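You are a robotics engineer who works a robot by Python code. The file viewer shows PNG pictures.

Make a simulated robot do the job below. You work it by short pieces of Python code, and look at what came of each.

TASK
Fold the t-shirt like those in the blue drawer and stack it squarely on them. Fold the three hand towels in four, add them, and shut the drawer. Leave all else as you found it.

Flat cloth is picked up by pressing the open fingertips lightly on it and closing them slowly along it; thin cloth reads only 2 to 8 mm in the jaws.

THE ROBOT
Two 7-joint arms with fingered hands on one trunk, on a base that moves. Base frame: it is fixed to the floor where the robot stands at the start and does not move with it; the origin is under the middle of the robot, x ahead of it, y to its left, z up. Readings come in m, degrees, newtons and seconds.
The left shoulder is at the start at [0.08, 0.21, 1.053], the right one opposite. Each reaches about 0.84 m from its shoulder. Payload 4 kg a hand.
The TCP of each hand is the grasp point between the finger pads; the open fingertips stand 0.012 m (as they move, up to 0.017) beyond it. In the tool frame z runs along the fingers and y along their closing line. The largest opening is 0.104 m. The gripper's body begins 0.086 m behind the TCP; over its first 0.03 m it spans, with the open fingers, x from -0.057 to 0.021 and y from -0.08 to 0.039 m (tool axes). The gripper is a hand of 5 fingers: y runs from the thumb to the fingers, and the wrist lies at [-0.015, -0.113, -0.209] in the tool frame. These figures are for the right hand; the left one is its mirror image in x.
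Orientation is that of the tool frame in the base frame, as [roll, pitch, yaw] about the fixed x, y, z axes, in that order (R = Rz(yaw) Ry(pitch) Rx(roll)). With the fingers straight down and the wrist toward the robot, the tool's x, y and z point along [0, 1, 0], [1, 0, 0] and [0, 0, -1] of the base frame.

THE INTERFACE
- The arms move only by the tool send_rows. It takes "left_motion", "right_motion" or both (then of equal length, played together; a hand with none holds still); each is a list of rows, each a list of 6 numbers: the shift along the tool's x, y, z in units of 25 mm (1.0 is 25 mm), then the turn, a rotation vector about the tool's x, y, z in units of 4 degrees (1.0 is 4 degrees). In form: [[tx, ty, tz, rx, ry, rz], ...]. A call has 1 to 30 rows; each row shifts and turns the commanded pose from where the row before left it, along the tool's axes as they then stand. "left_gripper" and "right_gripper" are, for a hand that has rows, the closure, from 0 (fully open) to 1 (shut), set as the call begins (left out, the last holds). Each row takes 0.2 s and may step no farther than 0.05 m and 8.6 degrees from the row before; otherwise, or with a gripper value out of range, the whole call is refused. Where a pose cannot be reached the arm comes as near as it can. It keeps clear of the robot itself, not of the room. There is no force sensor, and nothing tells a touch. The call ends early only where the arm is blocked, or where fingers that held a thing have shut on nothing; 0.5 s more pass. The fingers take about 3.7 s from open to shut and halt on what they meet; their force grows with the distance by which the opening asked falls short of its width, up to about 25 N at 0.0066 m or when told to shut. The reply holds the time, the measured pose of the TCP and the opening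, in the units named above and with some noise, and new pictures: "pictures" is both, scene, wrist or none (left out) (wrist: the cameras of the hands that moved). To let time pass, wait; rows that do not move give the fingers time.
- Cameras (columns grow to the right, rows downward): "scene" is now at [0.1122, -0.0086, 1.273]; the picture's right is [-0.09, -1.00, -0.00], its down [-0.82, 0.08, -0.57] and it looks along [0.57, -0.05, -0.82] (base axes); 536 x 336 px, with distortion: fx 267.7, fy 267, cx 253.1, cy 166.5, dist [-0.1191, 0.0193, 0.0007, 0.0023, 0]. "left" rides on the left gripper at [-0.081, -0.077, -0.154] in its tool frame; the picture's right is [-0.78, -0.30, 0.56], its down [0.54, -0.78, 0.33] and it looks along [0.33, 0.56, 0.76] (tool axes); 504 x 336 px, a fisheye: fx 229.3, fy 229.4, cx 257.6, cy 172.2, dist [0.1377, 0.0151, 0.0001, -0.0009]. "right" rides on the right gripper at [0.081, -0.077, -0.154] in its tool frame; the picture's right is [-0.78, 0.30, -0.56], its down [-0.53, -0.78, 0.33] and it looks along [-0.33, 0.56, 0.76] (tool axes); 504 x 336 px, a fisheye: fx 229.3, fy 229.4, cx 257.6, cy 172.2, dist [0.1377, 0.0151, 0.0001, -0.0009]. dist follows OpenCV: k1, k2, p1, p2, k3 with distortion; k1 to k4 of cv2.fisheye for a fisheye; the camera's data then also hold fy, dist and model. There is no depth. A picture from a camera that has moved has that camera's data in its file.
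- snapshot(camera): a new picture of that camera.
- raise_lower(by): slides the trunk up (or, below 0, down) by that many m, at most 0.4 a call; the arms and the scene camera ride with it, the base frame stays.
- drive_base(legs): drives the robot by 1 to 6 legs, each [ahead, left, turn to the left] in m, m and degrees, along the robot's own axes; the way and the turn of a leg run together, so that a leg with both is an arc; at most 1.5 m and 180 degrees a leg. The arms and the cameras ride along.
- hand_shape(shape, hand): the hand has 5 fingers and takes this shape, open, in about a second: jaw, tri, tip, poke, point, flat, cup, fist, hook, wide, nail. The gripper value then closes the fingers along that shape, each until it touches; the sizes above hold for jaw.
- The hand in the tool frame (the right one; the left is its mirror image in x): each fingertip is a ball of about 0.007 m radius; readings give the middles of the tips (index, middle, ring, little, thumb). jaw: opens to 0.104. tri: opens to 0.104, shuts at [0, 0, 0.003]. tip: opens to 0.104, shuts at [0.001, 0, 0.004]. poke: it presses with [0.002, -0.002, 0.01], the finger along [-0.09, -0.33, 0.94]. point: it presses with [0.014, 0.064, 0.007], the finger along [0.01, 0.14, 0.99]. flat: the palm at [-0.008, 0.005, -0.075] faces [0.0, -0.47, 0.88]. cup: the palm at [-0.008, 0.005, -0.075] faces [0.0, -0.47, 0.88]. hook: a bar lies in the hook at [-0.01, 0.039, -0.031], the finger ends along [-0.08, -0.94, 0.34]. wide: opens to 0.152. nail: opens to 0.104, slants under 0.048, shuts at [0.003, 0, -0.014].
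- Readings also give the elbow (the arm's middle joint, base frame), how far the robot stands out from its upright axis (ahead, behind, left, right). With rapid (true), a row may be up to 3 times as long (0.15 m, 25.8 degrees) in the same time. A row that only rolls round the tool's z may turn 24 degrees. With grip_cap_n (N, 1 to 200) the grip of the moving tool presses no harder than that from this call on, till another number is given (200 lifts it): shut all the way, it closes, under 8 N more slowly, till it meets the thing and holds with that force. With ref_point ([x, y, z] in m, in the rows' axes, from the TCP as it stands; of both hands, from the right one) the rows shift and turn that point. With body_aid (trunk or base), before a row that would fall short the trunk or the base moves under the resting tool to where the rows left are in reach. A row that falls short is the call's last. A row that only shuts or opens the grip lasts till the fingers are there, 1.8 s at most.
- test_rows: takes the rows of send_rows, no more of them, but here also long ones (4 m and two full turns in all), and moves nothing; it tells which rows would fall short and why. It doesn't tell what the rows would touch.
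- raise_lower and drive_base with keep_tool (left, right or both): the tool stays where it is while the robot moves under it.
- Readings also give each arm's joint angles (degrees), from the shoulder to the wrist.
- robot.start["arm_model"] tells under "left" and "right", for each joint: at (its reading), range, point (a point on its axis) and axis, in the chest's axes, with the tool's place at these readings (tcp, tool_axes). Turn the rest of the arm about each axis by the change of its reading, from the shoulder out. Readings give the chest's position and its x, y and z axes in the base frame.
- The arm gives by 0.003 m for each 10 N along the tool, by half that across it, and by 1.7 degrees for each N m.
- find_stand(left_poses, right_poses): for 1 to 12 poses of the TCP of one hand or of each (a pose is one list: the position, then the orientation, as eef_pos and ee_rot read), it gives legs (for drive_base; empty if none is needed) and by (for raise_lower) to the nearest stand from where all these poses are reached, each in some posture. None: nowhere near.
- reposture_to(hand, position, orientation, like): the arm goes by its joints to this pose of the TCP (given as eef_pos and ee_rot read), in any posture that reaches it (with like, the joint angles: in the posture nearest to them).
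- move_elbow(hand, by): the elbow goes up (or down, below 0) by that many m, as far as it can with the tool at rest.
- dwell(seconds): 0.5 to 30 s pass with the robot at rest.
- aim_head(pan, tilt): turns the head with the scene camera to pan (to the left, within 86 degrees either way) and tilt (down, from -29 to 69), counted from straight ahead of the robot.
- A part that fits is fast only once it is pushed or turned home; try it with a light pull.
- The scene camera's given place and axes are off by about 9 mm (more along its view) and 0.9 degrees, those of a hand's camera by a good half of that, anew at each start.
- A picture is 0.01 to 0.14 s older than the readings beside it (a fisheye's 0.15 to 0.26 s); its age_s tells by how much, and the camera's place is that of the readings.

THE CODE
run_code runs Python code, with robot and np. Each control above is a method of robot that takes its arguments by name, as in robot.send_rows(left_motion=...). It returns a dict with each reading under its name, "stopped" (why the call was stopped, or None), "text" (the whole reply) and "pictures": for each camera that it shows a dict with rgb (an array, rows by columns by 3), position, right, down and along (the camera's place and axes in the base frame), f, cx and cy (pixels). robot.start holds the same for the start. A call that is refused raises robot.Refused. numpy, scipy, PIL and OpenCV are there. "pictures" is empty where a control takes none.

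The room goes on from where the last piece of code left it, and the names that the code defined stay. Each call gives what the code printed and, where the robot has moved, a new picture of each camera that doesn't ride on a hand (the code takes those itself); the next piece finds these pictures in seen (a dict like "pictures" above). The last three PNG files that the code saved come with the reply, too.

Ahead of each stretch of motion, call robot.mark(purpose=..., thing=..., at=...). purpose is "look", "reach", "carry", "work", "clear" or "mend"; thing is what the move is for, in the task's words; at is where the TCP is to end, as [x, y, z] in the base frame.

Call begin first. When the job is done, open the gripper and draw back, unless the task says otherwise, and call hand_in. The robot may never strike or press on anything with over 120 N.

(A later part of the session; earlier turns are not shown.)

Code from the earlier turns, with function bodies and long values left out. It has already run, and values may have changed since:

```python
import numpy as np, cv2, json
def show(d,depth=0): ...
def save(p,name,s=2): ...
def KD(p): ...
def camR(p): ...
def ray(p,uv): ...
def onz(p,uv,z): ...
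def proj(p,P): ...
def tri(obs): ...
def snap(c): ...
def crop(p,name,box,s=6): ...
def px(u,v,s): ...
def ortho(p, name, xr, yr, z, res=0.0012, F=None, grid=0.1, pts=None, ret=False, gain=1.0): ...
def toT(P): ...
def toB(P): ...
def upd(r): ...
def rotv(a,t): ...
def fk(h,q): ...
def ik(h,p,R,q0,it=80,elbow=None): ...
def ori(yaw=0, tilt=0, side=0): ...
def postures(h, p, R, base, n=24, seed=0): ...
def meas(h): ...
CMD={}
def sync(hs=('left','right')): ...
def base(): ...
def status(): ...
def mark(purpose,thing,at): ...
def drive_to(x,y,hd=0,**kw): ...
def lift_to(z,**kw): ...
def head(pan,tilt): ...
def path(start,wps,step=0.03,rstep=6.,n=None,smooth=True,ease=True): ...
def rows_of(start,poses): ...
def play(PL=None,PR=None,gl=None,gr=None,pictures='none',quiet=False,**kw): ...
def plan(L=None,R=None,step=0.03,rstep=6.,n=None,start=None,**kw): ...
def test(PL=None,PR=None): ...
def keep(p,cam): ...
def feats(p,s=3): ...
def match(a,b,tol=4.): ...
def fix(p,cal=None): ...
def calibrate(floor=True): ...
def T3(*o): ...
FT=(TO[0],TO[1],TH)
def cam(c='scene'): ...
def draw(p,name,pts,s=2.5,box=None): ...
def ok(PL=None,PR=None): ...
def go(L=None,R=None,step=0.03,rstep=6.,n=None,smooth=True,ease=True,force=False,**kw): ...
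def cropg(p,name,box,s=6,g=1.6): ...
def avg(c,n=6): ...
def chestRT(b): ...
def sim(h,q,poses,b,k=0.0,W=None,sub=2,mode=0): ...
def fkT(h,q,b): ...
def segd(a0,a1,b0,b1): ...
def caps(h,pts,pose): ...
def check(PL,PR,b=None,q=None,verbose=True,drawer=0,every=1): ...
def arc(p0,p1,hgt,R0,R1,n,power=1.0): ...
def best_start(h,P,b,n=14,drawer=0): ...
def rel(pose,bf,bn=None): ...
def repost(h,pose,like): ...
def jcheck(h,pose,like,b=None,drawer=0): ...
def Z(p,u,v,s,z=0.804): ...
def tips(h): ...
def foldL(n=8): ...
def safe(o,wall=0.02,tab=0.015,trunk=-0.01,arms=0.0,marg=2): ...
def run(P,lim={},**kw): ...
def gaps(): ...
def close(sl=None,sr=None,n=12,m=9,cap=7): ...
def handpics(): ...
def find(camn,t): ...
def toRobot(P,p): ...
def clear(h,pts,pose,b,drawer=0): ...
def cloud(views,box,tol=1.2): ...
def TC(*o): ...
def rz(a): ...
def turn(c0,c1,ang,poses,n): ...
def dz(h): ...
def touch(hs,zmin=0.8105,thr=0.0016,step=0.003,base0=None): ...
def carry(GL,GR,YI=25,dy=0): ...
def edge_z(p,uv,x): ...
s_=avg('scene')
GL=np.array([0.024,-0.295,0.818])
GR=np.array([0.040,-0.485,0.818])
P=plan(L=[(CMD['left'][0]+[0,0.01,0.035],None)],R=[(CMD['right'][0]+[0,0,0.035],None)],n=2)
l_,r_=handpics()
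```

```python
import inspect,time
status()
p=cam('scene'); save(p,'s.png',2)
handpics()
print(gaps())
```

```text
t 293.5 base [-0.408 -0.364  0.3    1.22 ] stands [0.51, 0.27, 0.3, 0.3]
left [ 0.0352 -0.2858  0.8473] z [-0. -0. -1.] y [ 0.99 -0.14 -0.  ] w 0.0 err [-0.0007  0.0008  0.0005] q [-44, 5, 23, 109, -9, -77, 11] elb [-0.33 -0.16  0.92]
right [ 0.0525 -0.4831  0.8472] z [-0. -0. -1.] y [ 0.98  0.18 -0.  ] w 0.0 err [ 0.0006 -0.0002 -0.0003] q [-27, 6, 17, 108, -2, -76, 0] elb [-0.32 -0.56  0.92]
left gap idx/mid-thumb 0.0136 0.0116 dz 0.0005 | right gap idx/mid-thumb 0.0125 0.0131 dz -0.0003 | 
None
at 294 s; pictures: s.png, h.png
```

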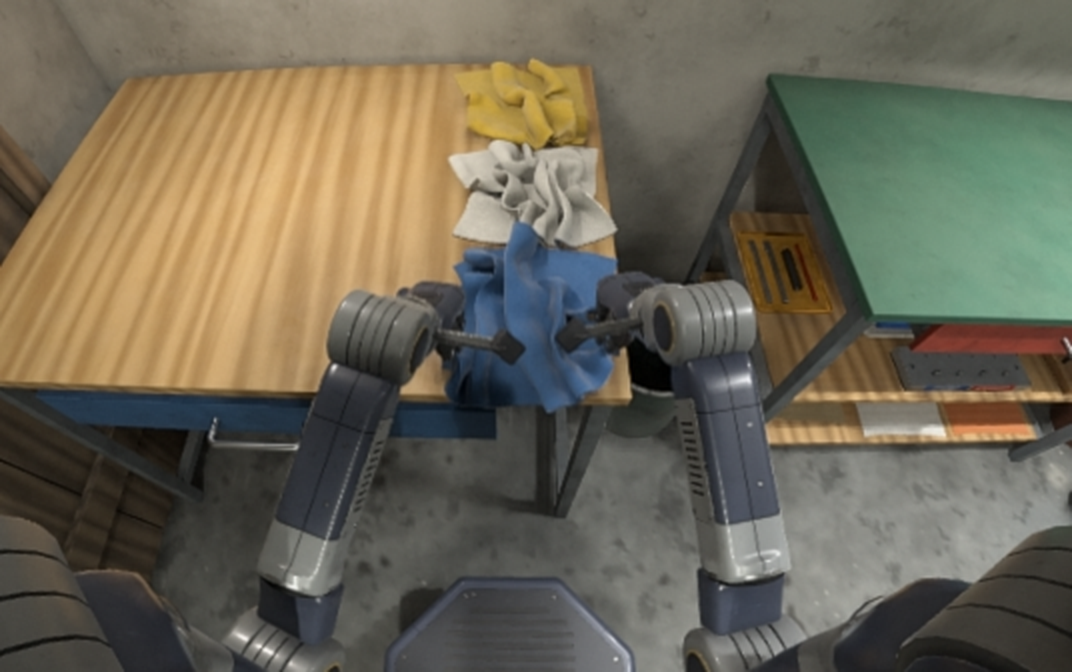

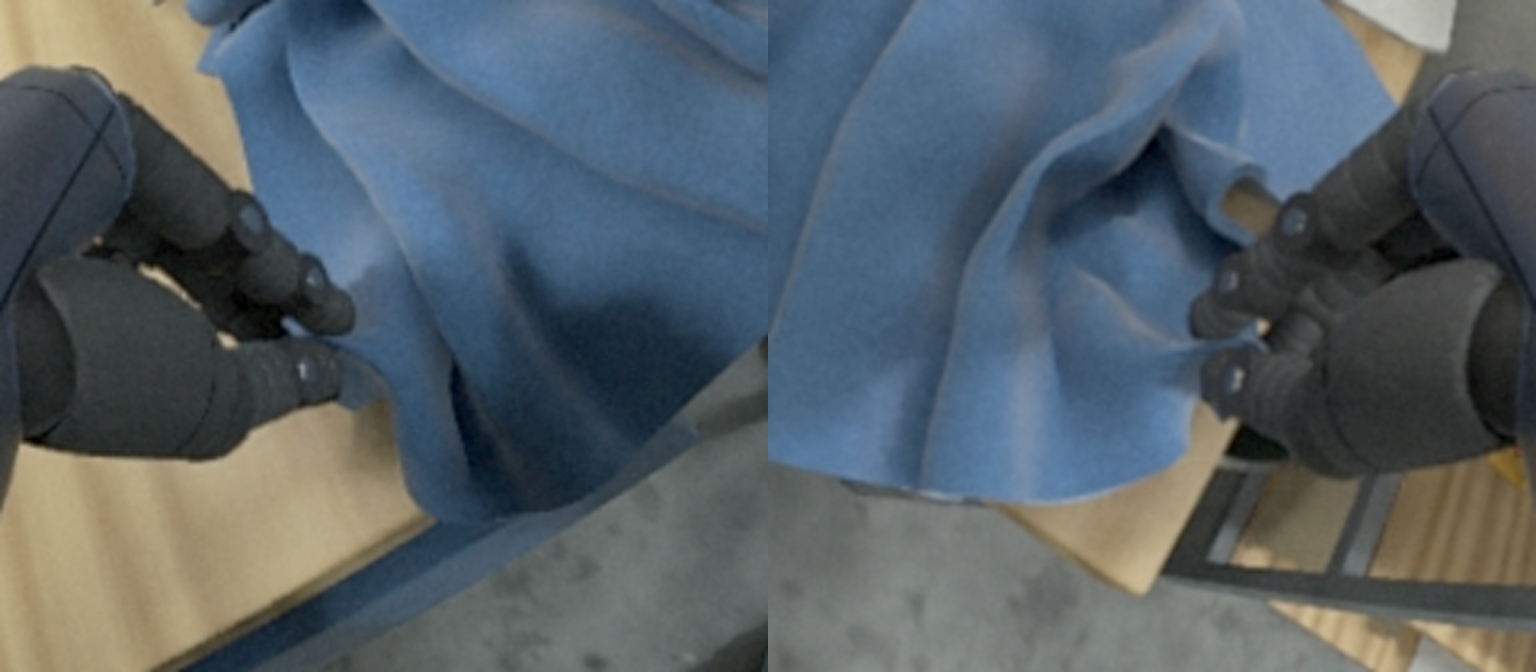

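```python
P=plan(L=[((0.05,-0.20,0.92),ori(-8,12)),((0.07,-0.10,1.02),ori(-8,32))],R=[((0.055,-0.475,0.92),ori(8,12)),((0.07,-0.43,1.02),ori(8,32))],step=0.025)
print(len(P[0]))
o=check(*P)
print(o, ok(*P))
```

```text
12
left {'err': 0.0, 'wall': 0.576, 'tab': 0.092, 'trunk': 0.127, 'marg': 21, 'dq': 5, 'q': [-17, 9, 45, 126, 32, -74, -31], 'elb': [-0.306, -0.175, 0.922]}
right {'err': 0.0, 'wall': 0.664, 'tab': 0.094, 'trunk': 0.096, 'marg': 21, 'dq': 3, 'q': [-35, 6, 9, 126, -19, -65, 14], 'elb': [-0.321, -0.563, 0.92]}
arms 0.023
{'left': {'err': np.float64(1.8113802804219456e-12), 'wall': np.float64(0.5763777198640397), 'tab': np.float64(0.09155643980109988), 'trunk': np.float64(0.12650491121045393), 'marg': np.float64(20.555342799920098), 'dq': np.float64(4.895422063051601), 'q': array([-16.76031327,   8.55476354,  44.85932428, 126.20217167,
        31.94363813, -73.88286262, -30.88908847]), 'elb': array([-0.3056658 , -0.1748148 ,  0.92156344])}, 'right': {'err': np.float64(3.5566099284122647e-13), 'wall': np.float64(0.6644811785387977), 'tab': np.float64(0.09356443840182564), 'trunk': np.float64(0.09552632806689831), 'marg': np.float64(20.65711663009661), 'dq': np.float64(2.9742682594016117), 'q': array([-35.13966772,   6.06375209,   9.16004435, 126.34288337,
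       -19.1814812 , -65.45573396,  14.16469583]), 'elb': array([-0.32092758, -0.56291443,  0.92017956])}, 'arms': np.float64(0.023083412462349184)} True
at 294 s; pictures: scene
```

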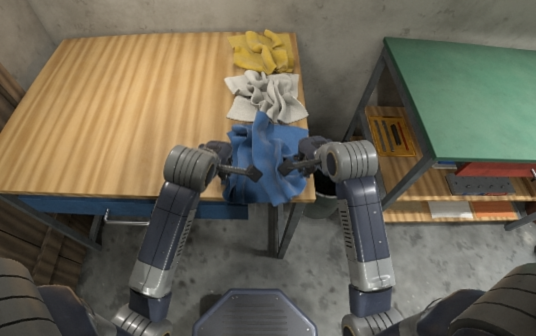

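```python
mark('work','blue hand towel, spreading it',(0.07,-0.265,1.02))
play(*P)
status(); gaps()
p=cam('scene'); save(p,'s.png',2)
handpics()
```

```text
t 297.4 base [-0.408 -0.364  0.3    1.22 ] stands [0.51, 0.27, 0.36, 0.3]
left [ 0.0704 -0.1     1.0204] z [ 0.53 -0.07 -0.85] y [ 0.84 -0.12  0.53] w 0.0 err [0.0004 0.     0.0004] q [-16, 8, 44, 127, 32, -74, -31] elb [-0.31 -0.17  0.92]
right [ 0.0707 -0.4308  1.0192] z [ 0.52  0.07 -0.85] y [0.84 0.11 0.53] w 0.0 err [ 0.0007 -0.0008 -0.0008] q [-35, 6, 8, 127, -20, -66, 15] elb [-0.32 -0.56  0.92]
left gap idx/mid-thumb 0.0104 0.0115 dz 0.0004 | right gap idx/mid-thumb 0.0114 0.0123 dz -0.0008 |
at 298 s; pictures: scene, s.png, h.png
```

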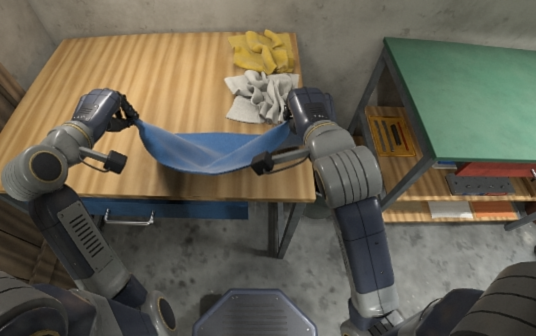

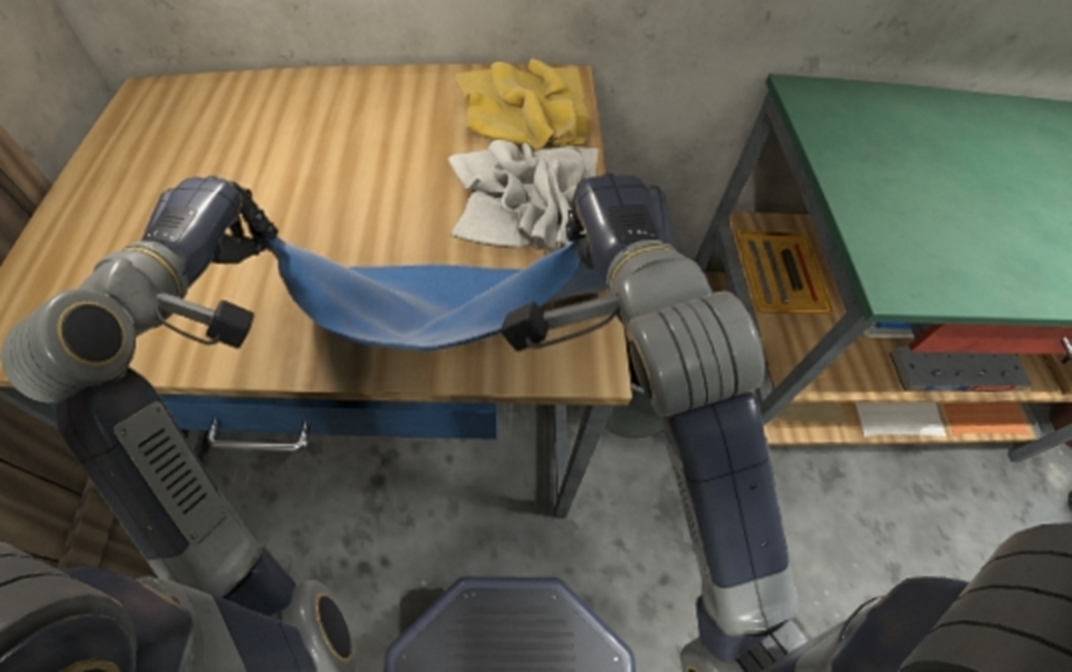

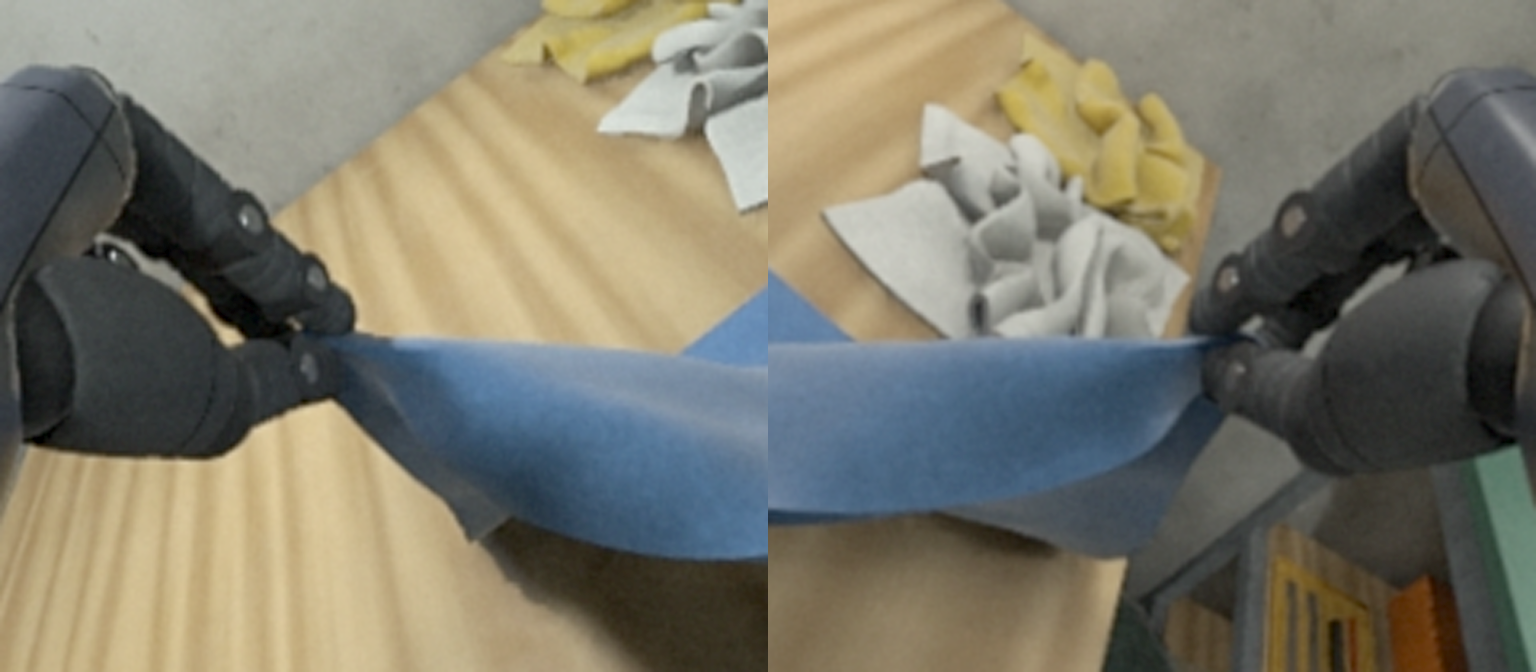

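```python
ps=avg('scene'); pl=avg('left'); pr=avg('right')
save(pl,'l.png',2); save(pr,'r.png',2); cropg(ps,'s.png',(110,90,330,200),5,1.2)
```

```text
at 298 s; pictures: l.png, r.png, s.png
```

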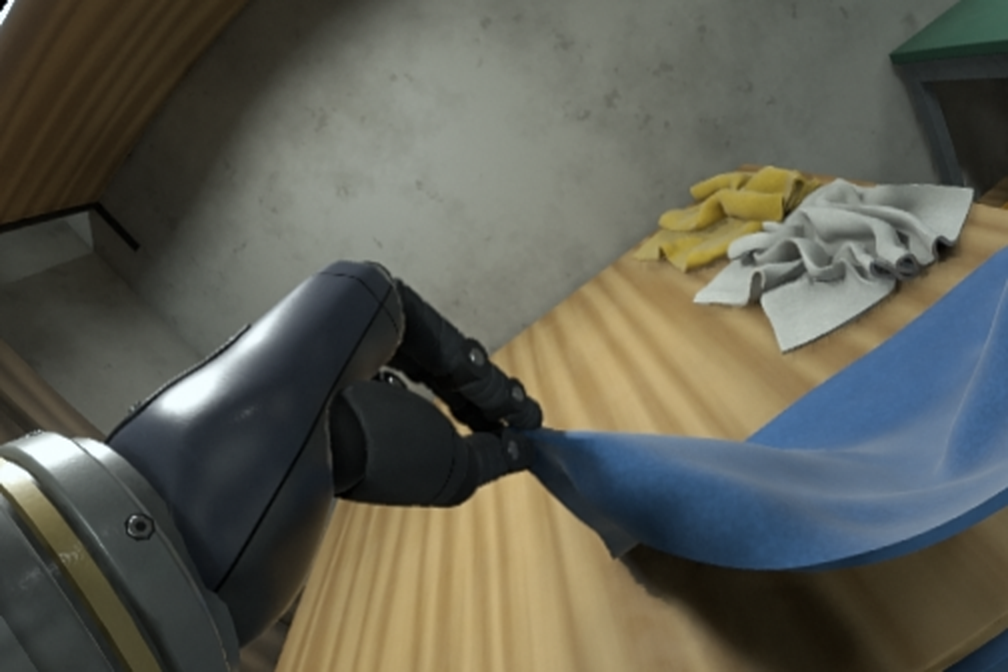

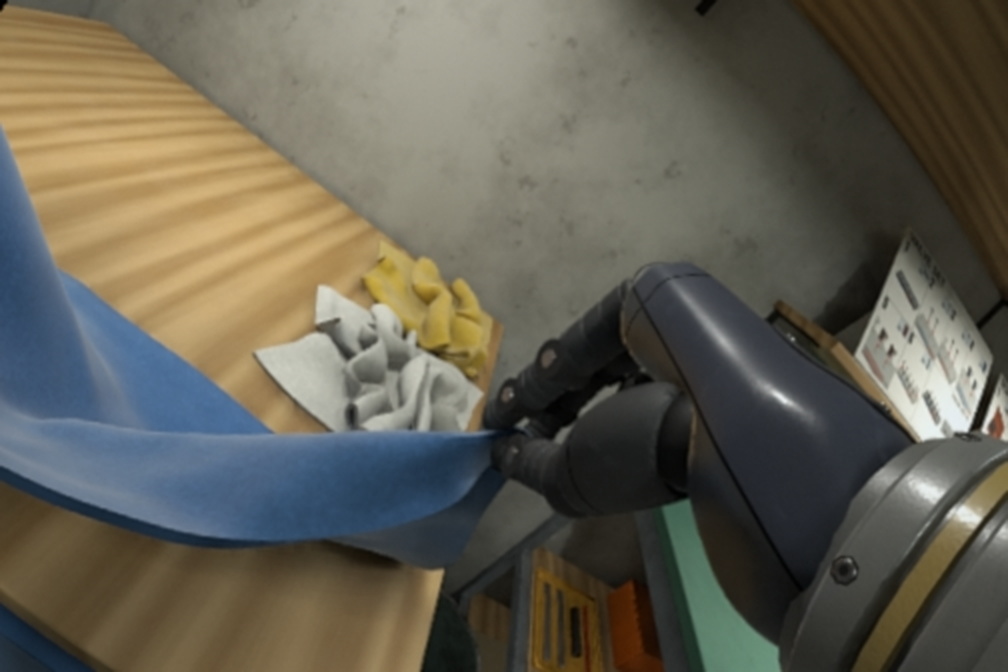

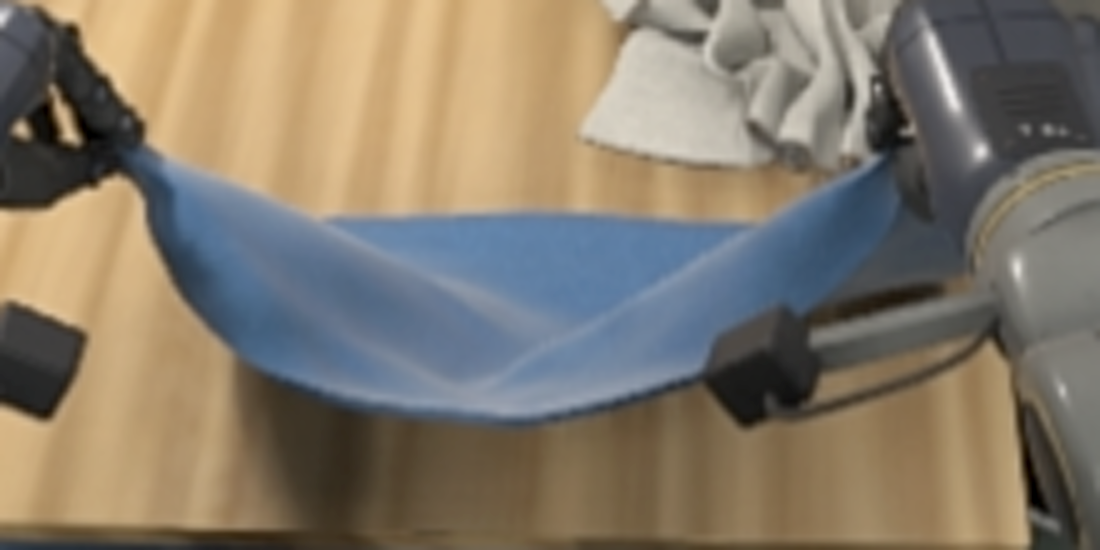

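```python
import types
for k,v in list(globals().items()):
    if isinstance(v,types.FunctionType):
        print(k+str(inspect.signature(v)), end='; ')
print(); print(ps.keys())
print(Z(ps,510/5+110,422/5+90,1,0.95))
```

```text
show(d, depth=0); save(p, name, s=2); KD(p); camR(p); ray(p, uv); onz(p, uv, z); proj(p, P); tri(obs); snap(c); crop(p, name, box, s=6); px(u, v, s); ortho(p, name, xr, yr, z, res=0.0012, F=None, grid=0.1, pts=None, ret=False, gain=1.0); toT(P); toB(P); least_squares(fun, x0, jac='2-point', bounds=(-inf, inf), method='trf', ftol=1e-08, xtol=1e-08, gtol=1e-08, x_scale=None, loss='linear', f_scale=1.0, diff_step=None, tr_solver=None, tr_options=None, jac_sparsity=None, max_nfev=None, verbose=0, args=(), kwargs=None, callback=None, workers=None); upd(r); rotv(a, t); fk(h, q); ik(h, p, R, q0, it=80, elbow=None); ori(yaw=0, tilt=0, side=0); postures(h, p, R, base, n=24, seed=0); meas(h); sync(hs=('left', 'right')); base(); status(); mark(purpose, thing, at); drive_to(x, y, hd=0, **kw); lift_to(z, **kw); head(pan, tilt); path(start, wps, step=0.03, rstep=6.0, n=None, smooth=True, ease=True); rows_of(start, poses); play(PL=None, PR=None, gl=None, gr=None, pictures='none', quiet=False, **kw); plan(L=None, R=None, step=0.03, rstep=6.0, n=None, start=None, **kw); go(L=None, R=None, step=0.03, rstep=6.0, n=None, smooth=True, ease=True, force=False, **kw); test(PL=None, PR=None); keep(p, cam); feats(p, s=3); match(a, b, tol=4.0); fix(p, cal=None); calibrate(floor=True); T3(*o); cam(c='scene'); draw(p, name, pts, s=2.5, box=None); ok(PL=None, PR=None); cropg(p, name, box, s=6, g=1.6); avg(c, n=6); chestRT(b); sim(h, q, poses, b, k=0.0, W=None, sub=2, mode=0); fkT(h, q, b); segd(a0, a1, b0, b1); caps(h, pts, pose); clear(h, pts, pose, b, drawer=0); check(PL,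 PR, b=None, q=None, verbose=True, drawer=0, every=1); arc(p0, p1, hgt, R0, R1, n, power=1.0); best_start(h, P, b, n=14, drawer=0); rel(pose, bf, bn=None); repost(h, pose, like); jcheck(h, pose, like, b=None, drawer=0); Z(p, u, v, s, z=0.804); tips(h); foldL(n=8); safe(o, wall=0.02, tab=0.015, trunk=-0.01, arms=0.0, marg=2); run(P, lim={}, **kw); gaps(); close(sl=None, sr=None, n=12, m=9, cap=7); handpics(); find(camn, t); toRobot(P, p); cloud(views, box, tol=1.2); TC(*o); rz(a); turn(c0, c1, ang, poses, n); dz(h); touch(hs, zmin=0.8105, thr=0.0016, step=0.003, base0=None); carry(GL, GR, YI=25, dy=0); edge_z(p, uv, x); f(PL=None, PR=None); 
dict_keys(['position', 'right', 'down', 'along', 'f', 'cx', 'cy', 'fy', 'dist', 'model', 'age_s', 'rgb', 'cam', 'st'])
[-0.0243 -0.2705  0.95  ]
at 298 s; pictures: none, as the robot has not moved
```

```python
from scipy.interpolate import splprep,splev
def dense(c,n=200):
    c=np.array(c,float); tck,u=splprep(c.T,s=0,k=min(3,len(c)-1)); return np.array(splev(np.linspace(0,1,n),tck)).T
sc=np.array([(148,215),(180,290),(240,355),(320,400),(420,415),(510,422),(600,405),(700,380),(800,315),(870,250)])/5+[110,90]
lc=dense(np.array([(535,470),(580,515),(640,542),(700,560),(780,570),(860,562),(940,540),(1008,505)])/2)
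rc=dense(np.array([(0,475),(80,515),(160,540),(230,548),(320,540),(400,522),(460,495),(495,460)])/2)
pts=[]
for u,v in sc:
    best=[]
    for pc,c in ((pl,lc),(pr,rc)):
        zs=np.arange(0.85,1.04,0.002); d=[]
        for z in zs:
            P_=Z(ps,u,v,1,z); q=np.array(proj(pc,toB(P_))).reshape(-1)
            d.append(np.min(np.linalg.norm(c-q,axis=1)))
        i=int(np.argmin(d)); best.append((round(zs[i],3),round(d[i],1)))
    z=min(best,key=lambda b:b[1])[0]
    print(best,Z(ps,u,v,1,z)); pts.append(Z(ps,u,v,1,z))
print('corners', Z(pl,613,557,2),Z(pr,455,568,2), Z(ps,500/5+110,212/5+90,1))
```

```text
[(np.float64(0.944), np.float64(0.1)), (np.float64(0.85), np.float64(142.4))] [ 0.0908 -0.0844  0.944 ]
[(np.float64(0.962), np.float64(0.1)), (np.float64(0.85), np.float64(126.5))] [ 0.0341 -0.1199  0.962 ]
[(np.float64(0.96), np.float64(0.5)), (np.float64(0.85), np.float64(103.9))] [ 0.0016 -0.1533  0.96  ]
[(np.float64(0.98), np.float64(0.4)), (np.float64(0.85), np.float64(73.6))] [-0.0321 -0.1991  0.98  ]
[(np.float64(0.85), np.float64(2.8)), (np.float64(0.85), np.float64(33.4))] [ 0.0364 -0.2057  0.85  ]
[(np.float64(0.88), np.float64(11.2)), (np.float64(0.894), np.float64(8.3))] [ 0.0077 -0.2601  0.894 ]
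[(np.float64(0.85), np.float64(33.4)), (np.float64(0.986), np.float64(0.2))] [-0.0369 -0.3115  0.986 ]
[(np.float64(0.85), np.float64(72.2)), (np.float64(0.978), np.float64(0.3))] [-0.0203 -0.3497  0.978 ]
[(np.float64(0.85), np.float64(109.6)), (np.float64(0.98), np.float64(0.1))] [ 0.01   -0.3899  0.98  ]
[(np.float64(0.85), np.float64(133.7)), (np.float64(0.952), np.float64(0.2))] [ 0.0648 -0.4239  0.952 ]
corners [ 0.171  -0.0415  0.804 ] [ 0.1784 -0.5237  0.804 ] [ 0.2043 -0.2238  0.804 ]
at 298 s; pictures: none, as the robot has not moved
```

```python
print(CMD); print(base())
import dis
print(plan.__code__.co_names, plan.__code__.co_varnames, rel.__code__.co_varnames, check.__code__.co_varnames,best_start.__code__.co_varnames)
bf=(-0.39,-0.22,0,1.25)
print(rel(CMD['left'],bf)[0], rel(CMD['right'],bf)[0])
def zlay(x0,yl,yr,H=0.285,t0=45,t1=22,t2=15):
    out=[]
    for y,s in ((yl,-1),(yr,1)):
        out.append([((x0,y,0.802+H+0.02),ori(4*s,t0)),((x0+0.02,y,0.802+H-0.005),ori(4*s,t0-3)),((x0+0.16,y,0.802+H-0.15),ori(4*s,t1)),
                    ((x0+0.11,y,0.802+0.11),ori(4*s,t1)),((x0+0.06,y,0.802+0.07),ori(4*s,t2)),((x0+0.03,y,0.822),ori(4*s,t2))])
    return out
for bf in [(-0.39,-0.22,0,1.25),(-0.36,-0.2,0,1.25),(-0.42,-0.22,0,1.28)]:
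    L_,R_=zlay(0.03,0.025,-0.42)
    P=plan(L=L_,R=R_,start={h:rel(CMD[h],bf) for h in('left','right')})
    print(bf); o=check(*P,b=bf)
    for tl in (0,):
        PR=path((np.array([0.105,0.03,0.815]),ori(80,0)),[((0.105,-0.05,0.96),ori(85,15)),((0.105,-0.2,1.02),ori(88,35)),((0.105,-0.36,0.93),ori(90,45)),((0.105,-0.42,0.835),ori(90,50))])
        r=best_start('right',PR,bf); print(r if not isinstance(r,list) else r[:2])
```

```text
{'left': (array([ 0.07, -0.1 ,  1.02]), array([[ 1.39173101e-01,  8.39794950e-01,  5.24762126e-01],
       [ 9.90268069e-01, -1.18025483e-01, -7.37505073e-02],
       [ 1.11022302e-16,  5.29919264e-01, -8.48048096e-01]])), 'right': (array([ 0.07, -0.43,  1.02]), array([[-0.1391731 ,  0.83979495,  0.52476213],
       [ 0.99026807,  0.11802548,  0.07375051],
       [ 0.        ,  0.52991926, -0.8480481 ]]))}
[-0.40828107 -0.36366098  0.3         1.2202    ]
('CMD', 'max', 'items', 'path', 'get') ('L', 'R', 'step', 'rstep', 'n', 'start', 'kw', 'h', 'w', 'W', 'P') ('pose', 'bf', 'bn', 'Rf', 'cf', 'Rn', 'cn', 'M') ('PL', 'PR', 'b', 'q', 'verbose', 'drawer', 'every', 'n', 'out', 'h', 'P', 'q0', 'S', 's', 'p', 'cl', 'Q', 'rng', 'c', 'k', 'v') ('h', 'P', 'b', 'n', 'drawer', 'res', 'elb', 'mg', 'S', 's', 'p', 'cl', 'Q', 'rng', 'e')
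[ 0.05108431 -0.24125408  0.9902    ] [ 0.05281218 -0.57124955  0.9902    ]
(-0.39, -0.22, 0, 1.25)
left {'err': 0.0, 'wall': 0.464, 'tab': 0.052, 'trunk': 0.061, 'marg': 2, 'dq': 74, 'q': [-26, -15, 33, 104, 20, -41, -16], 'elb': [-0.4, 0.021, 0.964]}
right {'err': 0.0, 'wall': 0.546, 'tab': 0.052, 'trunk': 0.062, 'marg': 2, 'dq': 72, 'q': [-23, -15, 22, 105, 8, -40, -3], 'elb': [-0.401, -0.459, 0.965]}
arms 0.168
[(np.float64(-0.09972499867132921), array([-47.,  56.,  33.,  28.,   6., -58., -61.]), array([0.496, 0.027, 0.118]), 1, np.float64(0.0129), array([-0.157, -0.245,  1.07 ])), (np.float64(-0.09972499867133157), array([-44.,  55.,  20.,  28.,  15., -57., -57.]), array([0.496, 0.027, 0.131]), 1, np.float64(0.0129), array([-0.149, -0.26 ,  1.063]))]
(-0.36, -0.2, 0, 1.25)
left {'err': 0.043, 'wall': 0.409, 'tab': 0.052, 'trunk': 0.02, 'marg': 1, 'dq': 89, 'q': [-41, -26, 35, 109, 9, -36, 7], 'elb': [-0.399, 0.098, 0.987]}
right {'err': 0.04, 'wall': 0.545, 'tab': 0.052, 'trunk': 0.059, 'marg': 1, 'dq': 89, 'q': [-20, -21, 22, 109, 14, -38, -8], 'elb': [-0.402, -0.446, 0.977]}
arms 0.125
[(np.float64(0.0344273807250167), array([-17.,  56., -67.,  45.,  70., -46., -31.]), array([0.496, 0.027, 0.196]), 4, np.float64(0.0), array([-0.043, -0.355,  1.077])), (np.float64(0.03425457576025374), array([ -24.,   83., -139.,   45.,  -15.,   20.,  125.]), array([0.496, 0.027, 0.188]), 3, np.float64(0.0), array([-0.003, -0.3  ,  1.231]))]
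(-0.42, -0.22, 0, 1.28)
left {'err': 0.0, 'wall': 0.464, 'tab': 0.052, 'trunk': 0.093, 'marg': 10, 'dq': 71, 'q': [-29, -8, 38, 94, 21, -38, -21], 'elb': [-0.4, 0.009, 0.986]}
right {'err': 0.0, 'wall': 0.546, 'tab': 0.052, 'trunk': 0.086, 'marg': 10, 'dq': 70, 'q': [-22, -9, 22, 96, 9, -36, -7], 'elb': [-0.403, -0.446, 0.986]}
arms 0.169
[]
at 298 s; pictures: none, as the robot has not moved
```

```python
def after(pose,bf): return rel(pose,base(),bf)
print(after(CMD['left'],(-0.39,-0.22,0,1.25))[0])
for bf in [(-0.39,-0.22,0,1.28),(-0.36,-0.2,0,1.28),(-0.42,-0.2,0,1.28),(-0.42,-0.2,0,1.22)]:
    L_,R_=zlay(0.03,0.025,-0.42)
    P=plan(L=L_,R=R_,start={h:after(CMD[h],bf) for h in('left','right')})
    print(bf); o=check(*P,b=bf)
    # second fold by left hand: pinch right end, pull to the left
    PL=path((np.array([0.105,-0.42,0.815]),ori(-85,0)),[((0.105,-0.34,0.96),ori(-85,15)),((0.105,-0.2,1.02),ori(-88,35)),((0.105,-0.04,0.93),ori(-90,45)),((0.105,0.025,0.835),ori(-90,50))])
    r=best_start('left',PL,bf); print(r[:2])
```

```text
[0.08965503 0.0411531  1.0498    ]
(-0.39, -0.22, 0, 1.28)
left {'err': 0.0, 'wall': 0.441, 'tab': 0.052, 'trunk': 0.082, 'marg': 7, 'dq': 16, 'q': [-22, -14, 29, 99, 22, -36, -19], 'elb': [-0.401, 0.015, 0.994]}
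right {'err': 0.0, 'wall': 0.546, 'tab': 0.052, 'trunk': 0.067, 'marg': 4, 'dq': 10, 'q': [-26, -15, 23, 100, 7, -34, -2], 'elb': [-0.402, -0.465, 0.996]}
arms 0.178
[(np.float64(-0.4900628697512402), array([-17.,  61., -82.,  32.,  99., -42., -53.]), array([0.277, 0.027, 0.2  ]), 1, np.float64(0.0519), array([-0.057, -0.065,  1.132])), (np.float64(-0.49007405942627985), array([-21.,  53., -49.,  32.,  70., -50., -54.]), array([0.277, 0.027, 0.187]), 1, np.float64(0.0519), array([-0.09 , -0.078,  1.09 ]))]
(-0.36, -0.2, 0, 1.28)
left {'err': 0.0, 'wall': 0.424, 'tab': 0.052, 'trunk': 0.056, 'marg': 2, 'dq': 14, 'q': [-16, -21, 20, 104, 17, -33, -13], 'elb': [-0.402, 0.039, 1.006]}
right {'err': 0.003, 'wall': 0.546, 'tab': 0.052, 'trunk': 0.056, 'marg': 1, 'dq': 11, 'q': [-29, -23, 27, 104, 12, -31, -2], 'elb': [-0.402, -0.466, 1.01]}
arms 0.175
[(np.float64(-0.1775666447606027), array([-17.,  58., -78.,  38.,  88., -41., -44.]), array([0.267, 0.027, 0.198]), 1, np.float64(0.0207), array([-0.035, -0.046,  1.119])), (np.float64(-0.17757656035649144), array([-21.,  51., -52.,  38.,  66., -49., -47.]), array([0.267, 0.027, 0.186]), 1, np.float64(0.0207), array([-0.066, -0.057,  1.083]))]
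(-0.42, -0.2, 0, 1.28)
left {'err': 0.0, 'wall': 0.427, 'tab': 0.052, 'trunk': 0.095, 'marg': 10, 'dq': 14, 'q': [-26, -9, 31, 95, 16, -37, -14], 'elb': [-0.402, 0.029, 0.986]}
right {'err': 0.0, 'wall': 0.547, 'tab': 0.052, 'trunk': 0.086, 'marg': 9, 'dq': 12, 'q': [-21, -8, 26, 95, 15, -37, -15], 'elb': [-0.402, -0.423, 0.986]}
arms 0.175
[(np.float64(-0.6294280430931443), array([-32.,  65., -70.,   4., 108., -47., -71.]), array([0.279, 0.027, 0.171]), 1, np.float64(0.0659), array([-0.104, -0.116,  1.149])), (np.float64(-0.6294375956256301), array([-33.,  64., -42.,   4.,  80., -48., -71.]), array([0.279, 0.027, 0.167]), 1, np.float64(0.0659), array([-0.113, -0.121,  1.138]))]
(-0.42, -0.2, 0, 1.22)
left {'err': 0.0, 'wall': 0.424, 'tab': 0.052, 'trunk': 0.093, 'marg': 6, 'dq': 7, 'q': [-28, -7, 34, 105, 14, -49, -12], 'elb': [-0.393, 0.025, 0.924]}
right {'err': 0.0, 'wall': 0.546, 'tab': 0.052, 'trunk': 0.083, 'marg': 5, 'dq': 9, 'q': [-16, -6, 23, 105, 13, -49, -13], 'elb': [-0.393, -0.416, 0.924]}
arms 0.175
[(np.float64(-0.24809252403881538), array([-22.,  67., -71.,  25.,  94., -50., -53.]), array([0.269, 0.027, 0.192]), 1, np.float64(0.0277), array([-0.081, -0.072,  1.097])), (np.float64(-0.2481009720467146), array([-25.,  62., -45.,  25.,  70., -55., -54.]), array([0.269, 0.027, 0.183]), 1, np.float64(0.0277), array([-0.102, -0.085,  1.068]))]
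at 298 s; pictures: none, as the robot has not moved
```

```python
mark('carry','blue hand towel, to the free front of the table',(0.04,-0.2,1.11))
drive_to(-0.42,-0.21,0)
status()
sync()
P=plan(L=[((0.04,0.02,1.105),ori(-4,45))],R=[((0.04,-0.42,1.105),ori(4,45))],step=0.02)
o=check(*P); print(len(P[0]),safe(o))
```

```text
t 299.6 base [-0.421 -0.21  -0.2    1.22 ] stands [0.51, 0.27, 0.36, 0.3]
left [0.0597 0.0529 1.0195] z [ 0.52 -0.07 -0.85] y [ 0.84 -0.12  0.53] w 0.0 err [0. 0. 0.] q [-16, 8, 44, 127, 32, -74, -30] elb [-0.32 -0.02  0.92]
right [ 0.0593 -0.2773  1.0192] z [ 0.52  0.07 -0.85] y [0.84 0.11 0.53] w 0.0 err [0. 0. 0.] q [-35, 6, 8, 127, -20, -66, 15] elb [-0.33 -0.41  0.92]
left {'err': 0.0, 'wall': 0.426, 'tab': 0.238, 'trunk': 0.1, 'marg': 8, 'dq': 2, 'q': [-21, 5, 40, 139, 24, -66, -17], 'elb': [-0.336, -0.016, 0.92]}
right {'err': 0.0, 'wall': 0.68, 'tab': 0.238, 'trunk': 0.088, 'marg': 7, 'dq': 5, 'q': [-14, 4, 26, 140, 17, -63, -12], 'elb': [-0.344, -0.41, 0.92]}
arms 0.167
10 True
at 300 s; pictures: scene
```

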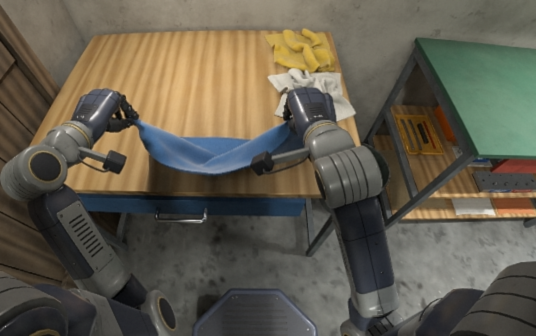

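```python
P=plan(L=[((0.045,0.035,1.105),ori(-4,45))],R=[((0.045,-0.40,1.105),ori(4,45))],step=0.02)
mark('work','blue hand towel, spreading it',(0.045,-0.18,1.105))
run(P)
status(); gaps()
ps=avg('scene'); pl=avg('left'); pr=avg('right')
save(pl,'l.png',2); save(pr,'r.png',2); save(ps,'s.png',2)
```

```text
left {'err': 0.0, 'wall': 0.425, 'tab': 0.239, 'trunk': 0.108, 'marg': 9, 'dq': 2, 'q': [-18, 8, 42, 138, 28, -68, -22], 'elb': [-0.322, -0.02, 0.921]}
right {'err': 0.0, 'wall': 0.679, 'tab': 0.238, 'trunk': 0.087, 'marg': 7, 'dq': 5, 'q': [-18, 4, 22, 140, 9, -62, -7], 'elb': [-0.343, -0.411, 0.92]}
arms 0.168
t 302.1 base [-0.421 -0.21  -0.2    1.22 ] stands [0.48, 0.27, 0.32, 0.29]
left [0.045  0.0321 1.1056] z [ 0.71 -0.05 -0.71] y [ 0.71 -0.05  0.71] w 0.0 err [-0.     -0.0029  0.0006] q [-18, 7, 42, 138, 29, -68, -21] elb [-0.32 -0.02  0.92]
right [ 0.0437 -0.4     1.1049] z [ 0.71  0.05 -0.71] y [0.71 0.05 0.71] w 0.0 err [-0.0013  0.     -0.0001] q [-18, 3, 22, 141, 10, -62, -7] elb [-0.34 -0.41  0.92]
left gap idx/mid-thumb 0.0104 0.0119 dz 0.0006 | right gap idx/mid-thumb 0.0122 0.0128 dz -0.0001 |
at 304 s; pictures: scene, l.png, r.png, s.png
```

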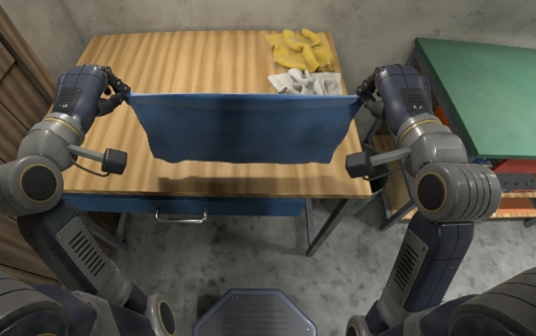

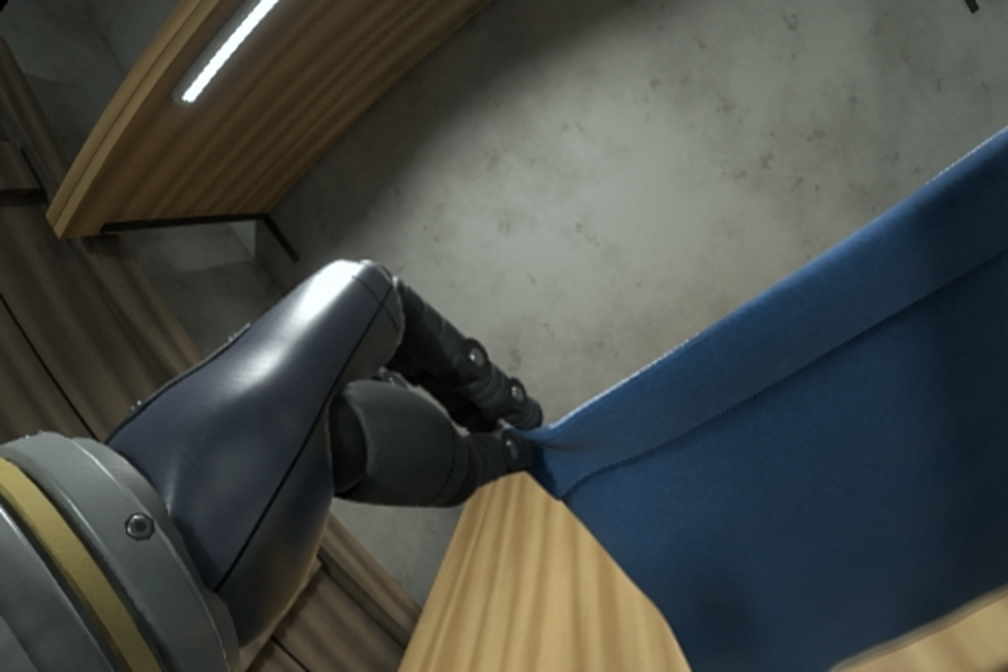

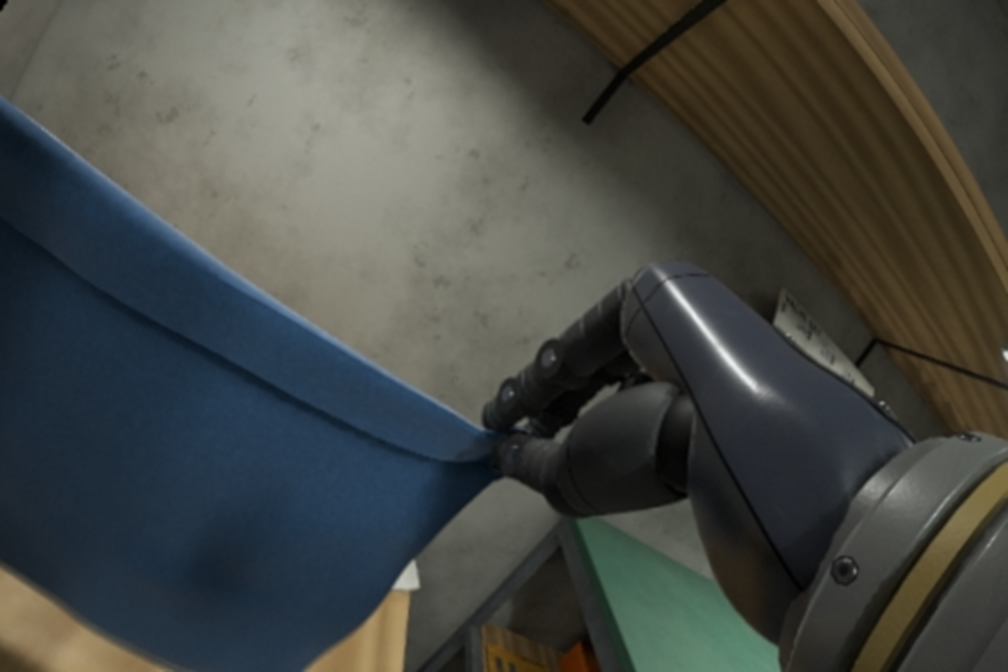

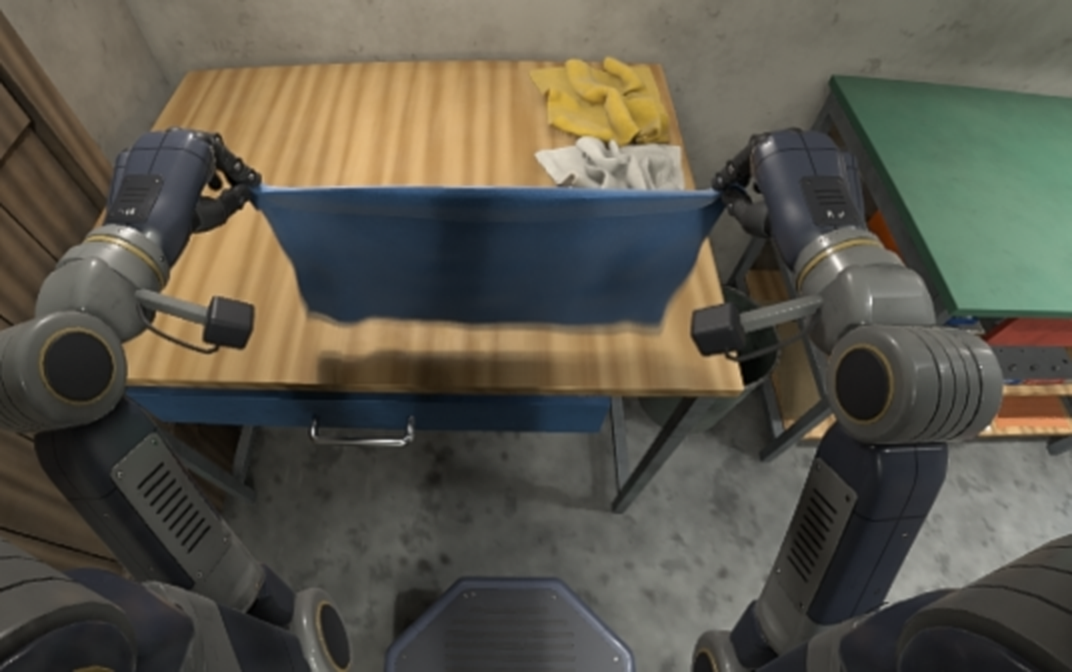

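```python
def onx(p,u,v,s,x):
    a=Z(p,u,v,s,0.8); b=Z(p,u,v,s,0.9); t=(x-a[0])/(b[0]-a[0]); return a+t*(b-a)
for x in (0.035,0.05,0.065):
    print(x,[onx(ps,u,v,2,x).round(3) for u,v in ((308,315),(480,324),(660,326))])
    print('  L',onx(pl,900,640,2,x).round(3),onx(pl,1000,595,2,x).round(3),' R',onx(pr,10,570,2,x).round(3),onx(pr,100,635,2,x).round(3))
print('margin', onx(pl,565,495,2,0.035),onx(pl,700,425,2,0.035),onx(pl,900,315,2,0.035),onx(pl,900,205,2,0.048), onx(pr,430,458,2,0.035),onx(pr,200,350,2,0.035),onx(pr,10,220,2,0.035),onx(pr,200,245,2,0.048))
print(tips('left'),tips('right'))
```

```text
0.035 [array([0.035, 0.034, 0.908]), array([ 0.035, -0.171,  0.889]), array([ 0.035, -0.388,  0.887])]
  L [ 0.035 -0.064  0.896] [ 0.035 -0.121  0.885]  R [ 0.035 -0.229  0.884] [ 0.035 -0.287  0.876]
0.05 [array([0.05 , 0.045, 0.885]), array([ 0.05 , -0.169,  0.866]), array([ 0.05 , -0.396,  0.863])]
  L [ 0.05  -0.066  0.871] [ 0.05  -0.129  0.859]  R [ 0.05  -0.22   0.859] [ 0.05  -0.283  0.85 ]
0.065 [array([0.065, 0.055, 0.863]), array([ 0.065, -0.168,  0.842]), array([ 0.065, -0.404,  0.84 ])]
  L [ 0.065 -0.068  0.846] [ 0.065 -0.137  0.833]  R [ 0.065 -0.211  0.834] [ 0.065 -0.279  0.824]
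margin [0.035      0.02739902 1.07394866] [ 0.035      -0.03305392  1.07115493] [ 0.035      -0.1185368   1.06446731] [ 0.048      -0.14431818  1.09513969] [ 0.035      -0.37469434  1.07838384] [ 0.035      -0.27665584  1.06530374] [ 0.035      -0.18087582  1.06256749] [ 0.048      -0.25252407  1.09561664]
[[-0.0081  0.0035  0.0051]
 [ 0.0116  0.005   0.0051]
 [ 0.0282  0.0006 -0.0005]
 [ 0.0422  0.0016 -0.0114]
 [ 0.0022 -0.0069  0.0042]] [[ 0.0101  0.0033  0.0044]
 [-0.0111  0.0039  0.0051]
 [-0.0276 -0.0008  0.0011]
 [-0.0431  0.0016 -0.0118]
 [ 0.0001 -0.0089  0.0028]]
at 304 s; pictures: none, as the robot has not moved
```

```python
yl,yr=0.031,-0.397
def both(wps,yl,yr,yaw=3,**kw):
    return plan(L=[((x,yl,z),ori(-yaw,t)) for x,z,t in wps],R=[((x,yr,z),ori(yaw,t)) for x,z,t in wps],**kw)
P=both([(0.036,1.062,38),(0.05,1.035,33),(0.11,0.98,22),(0.175,0.918,12)],yl,yr,step=0.018)
mark('work','blue hand towel, first fold',(0.175,-0.18,0.918))
run(P)
status(); gaps()
ps=avg('scene'); pl=avg('left'); pr=avg('right')
save(pl,'l.png',2); save(pr,'r.png',2); save(ps,'s.png',2)
```

```text
left {'err': 0.0, 'wall': 0.456, 'tab': 0.15, 'trunk': 0.104, 'marg': 9, 'dq': 5, 'q': [-17, 29, 34, 92, 2, -71, -23], 'elb': [-0.219, -0.049, 0.951]}
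right {'err': 0.0, 'wall': 0.556, 'tab': 0.15, 'trunk': 0.085, 'marg': 7, 'dq': 5, 'q': [-15, 26, 20, 93, -1, -69, -10], 'elb': [-0.233, -0.382, 0.943]}
arms 0.218
t 308.1 base [-0.421 -0.21  -0.2    1.22 ] stands [0.63, 0.27, 0.31, 0.29]
left [0.1755 0.0293 0.9184] z [ 0.21 -0.01 -0.98] y [ 0.98 -0.05  0.21] w 0.0 err [ 0.0005 -0.0017  0.0004] q [-18, 29, 35, 94, 2, -71, -24] elb [-0.22 -0.05  0.95]
right [ 0.1748 -0.3984  0.9181] z [ 0.21  0.01 -0.98] y [0.98 0.05 0.21] w 0.0 err [-0.0002 -0.0014  0.0001] q [-15, 25, 19, 95, -1, -70, -10] elb [-0.23 -0.39  0.94]
left gap idx/mid-thumb 0.0118 0.0119 dz 0.0004 | right gap idx/mid-thumb 0.0122 0.0131 dz 0.0001 |
at 308 s; pictures: scene, l.png, r.png, s.png
```

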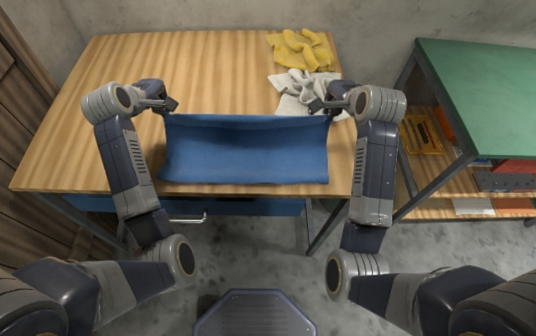

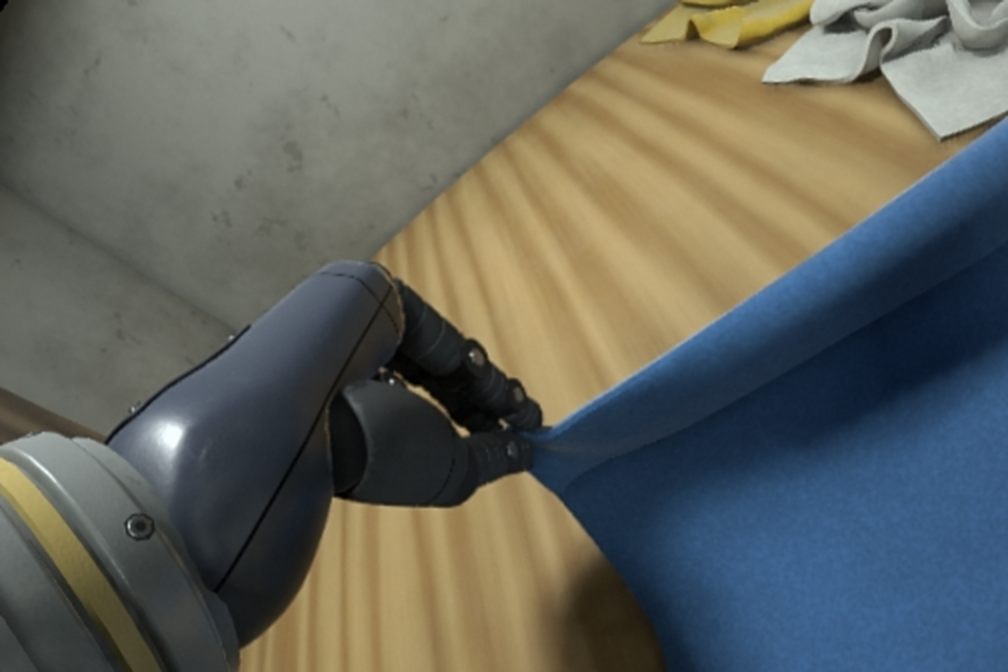

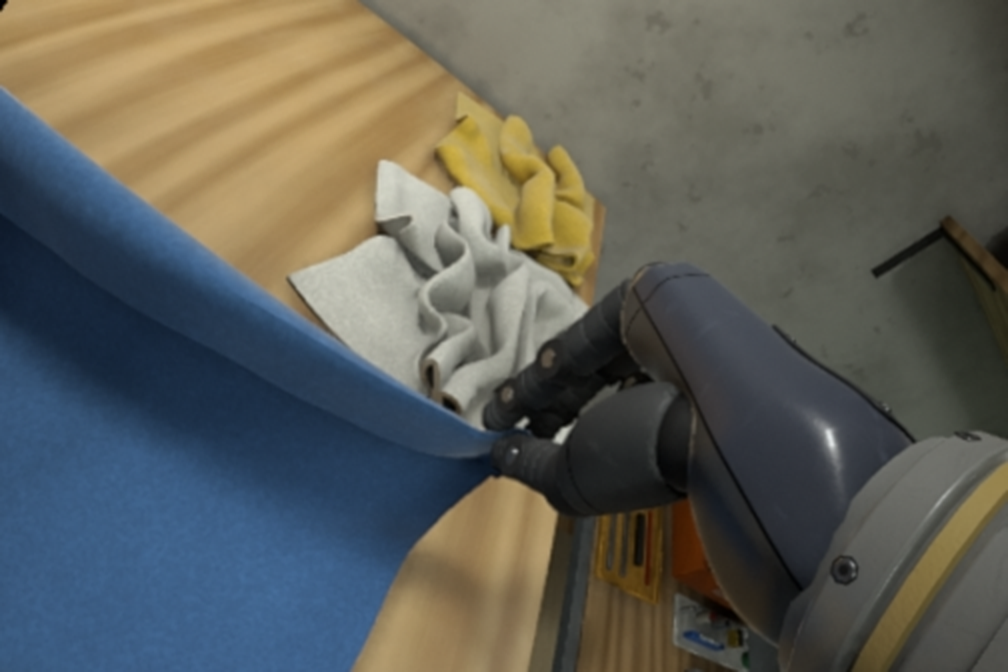

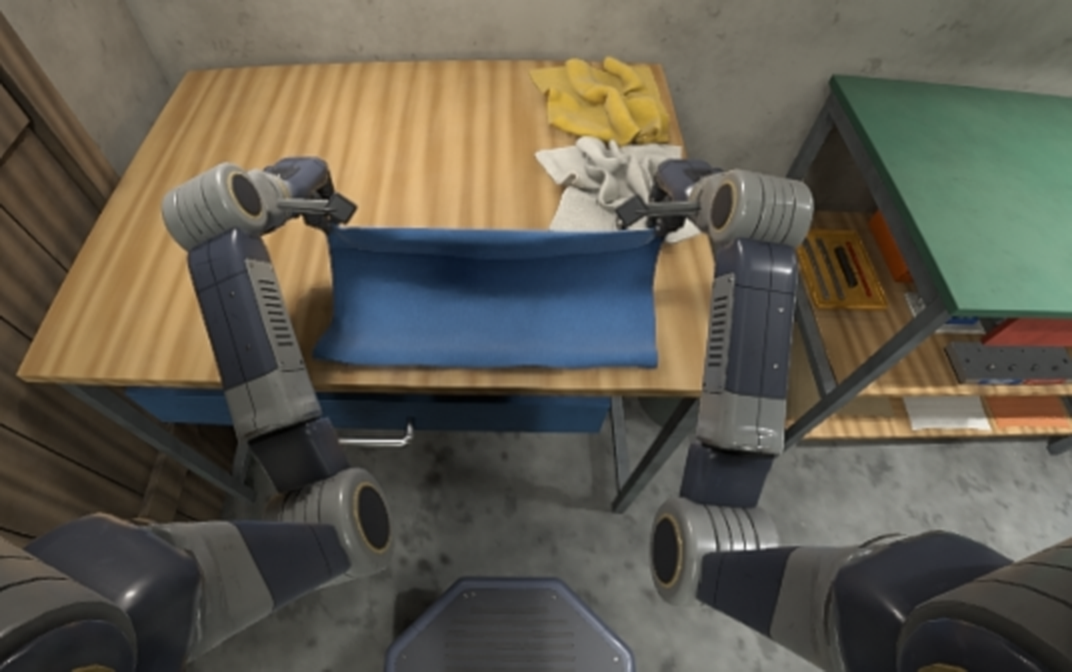

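```python
ortho(ps,'o.png',(-0.05,0.3),(-0.5,0.15),0.805,F=FT,res=0.0006,grid=0.05,gain=1.3)
cropg(ps,'c.png',(140,100,345,200),6,1.5)
print([Z(ps,u,v,2,0.805) for u,v in ((314,357),(340,365),(480,367),(657,366))])
```

```text
[array([0.0352, 0.0589, 0.805 ]), array([0.0233, 0.0205, 0.805 ]), array([ 0.0219, -0.1677,  0.805 ]), array([ 0.0244, -0.4024,  0.805 ])]
at 308 s; pictures: o.png, c.png
```

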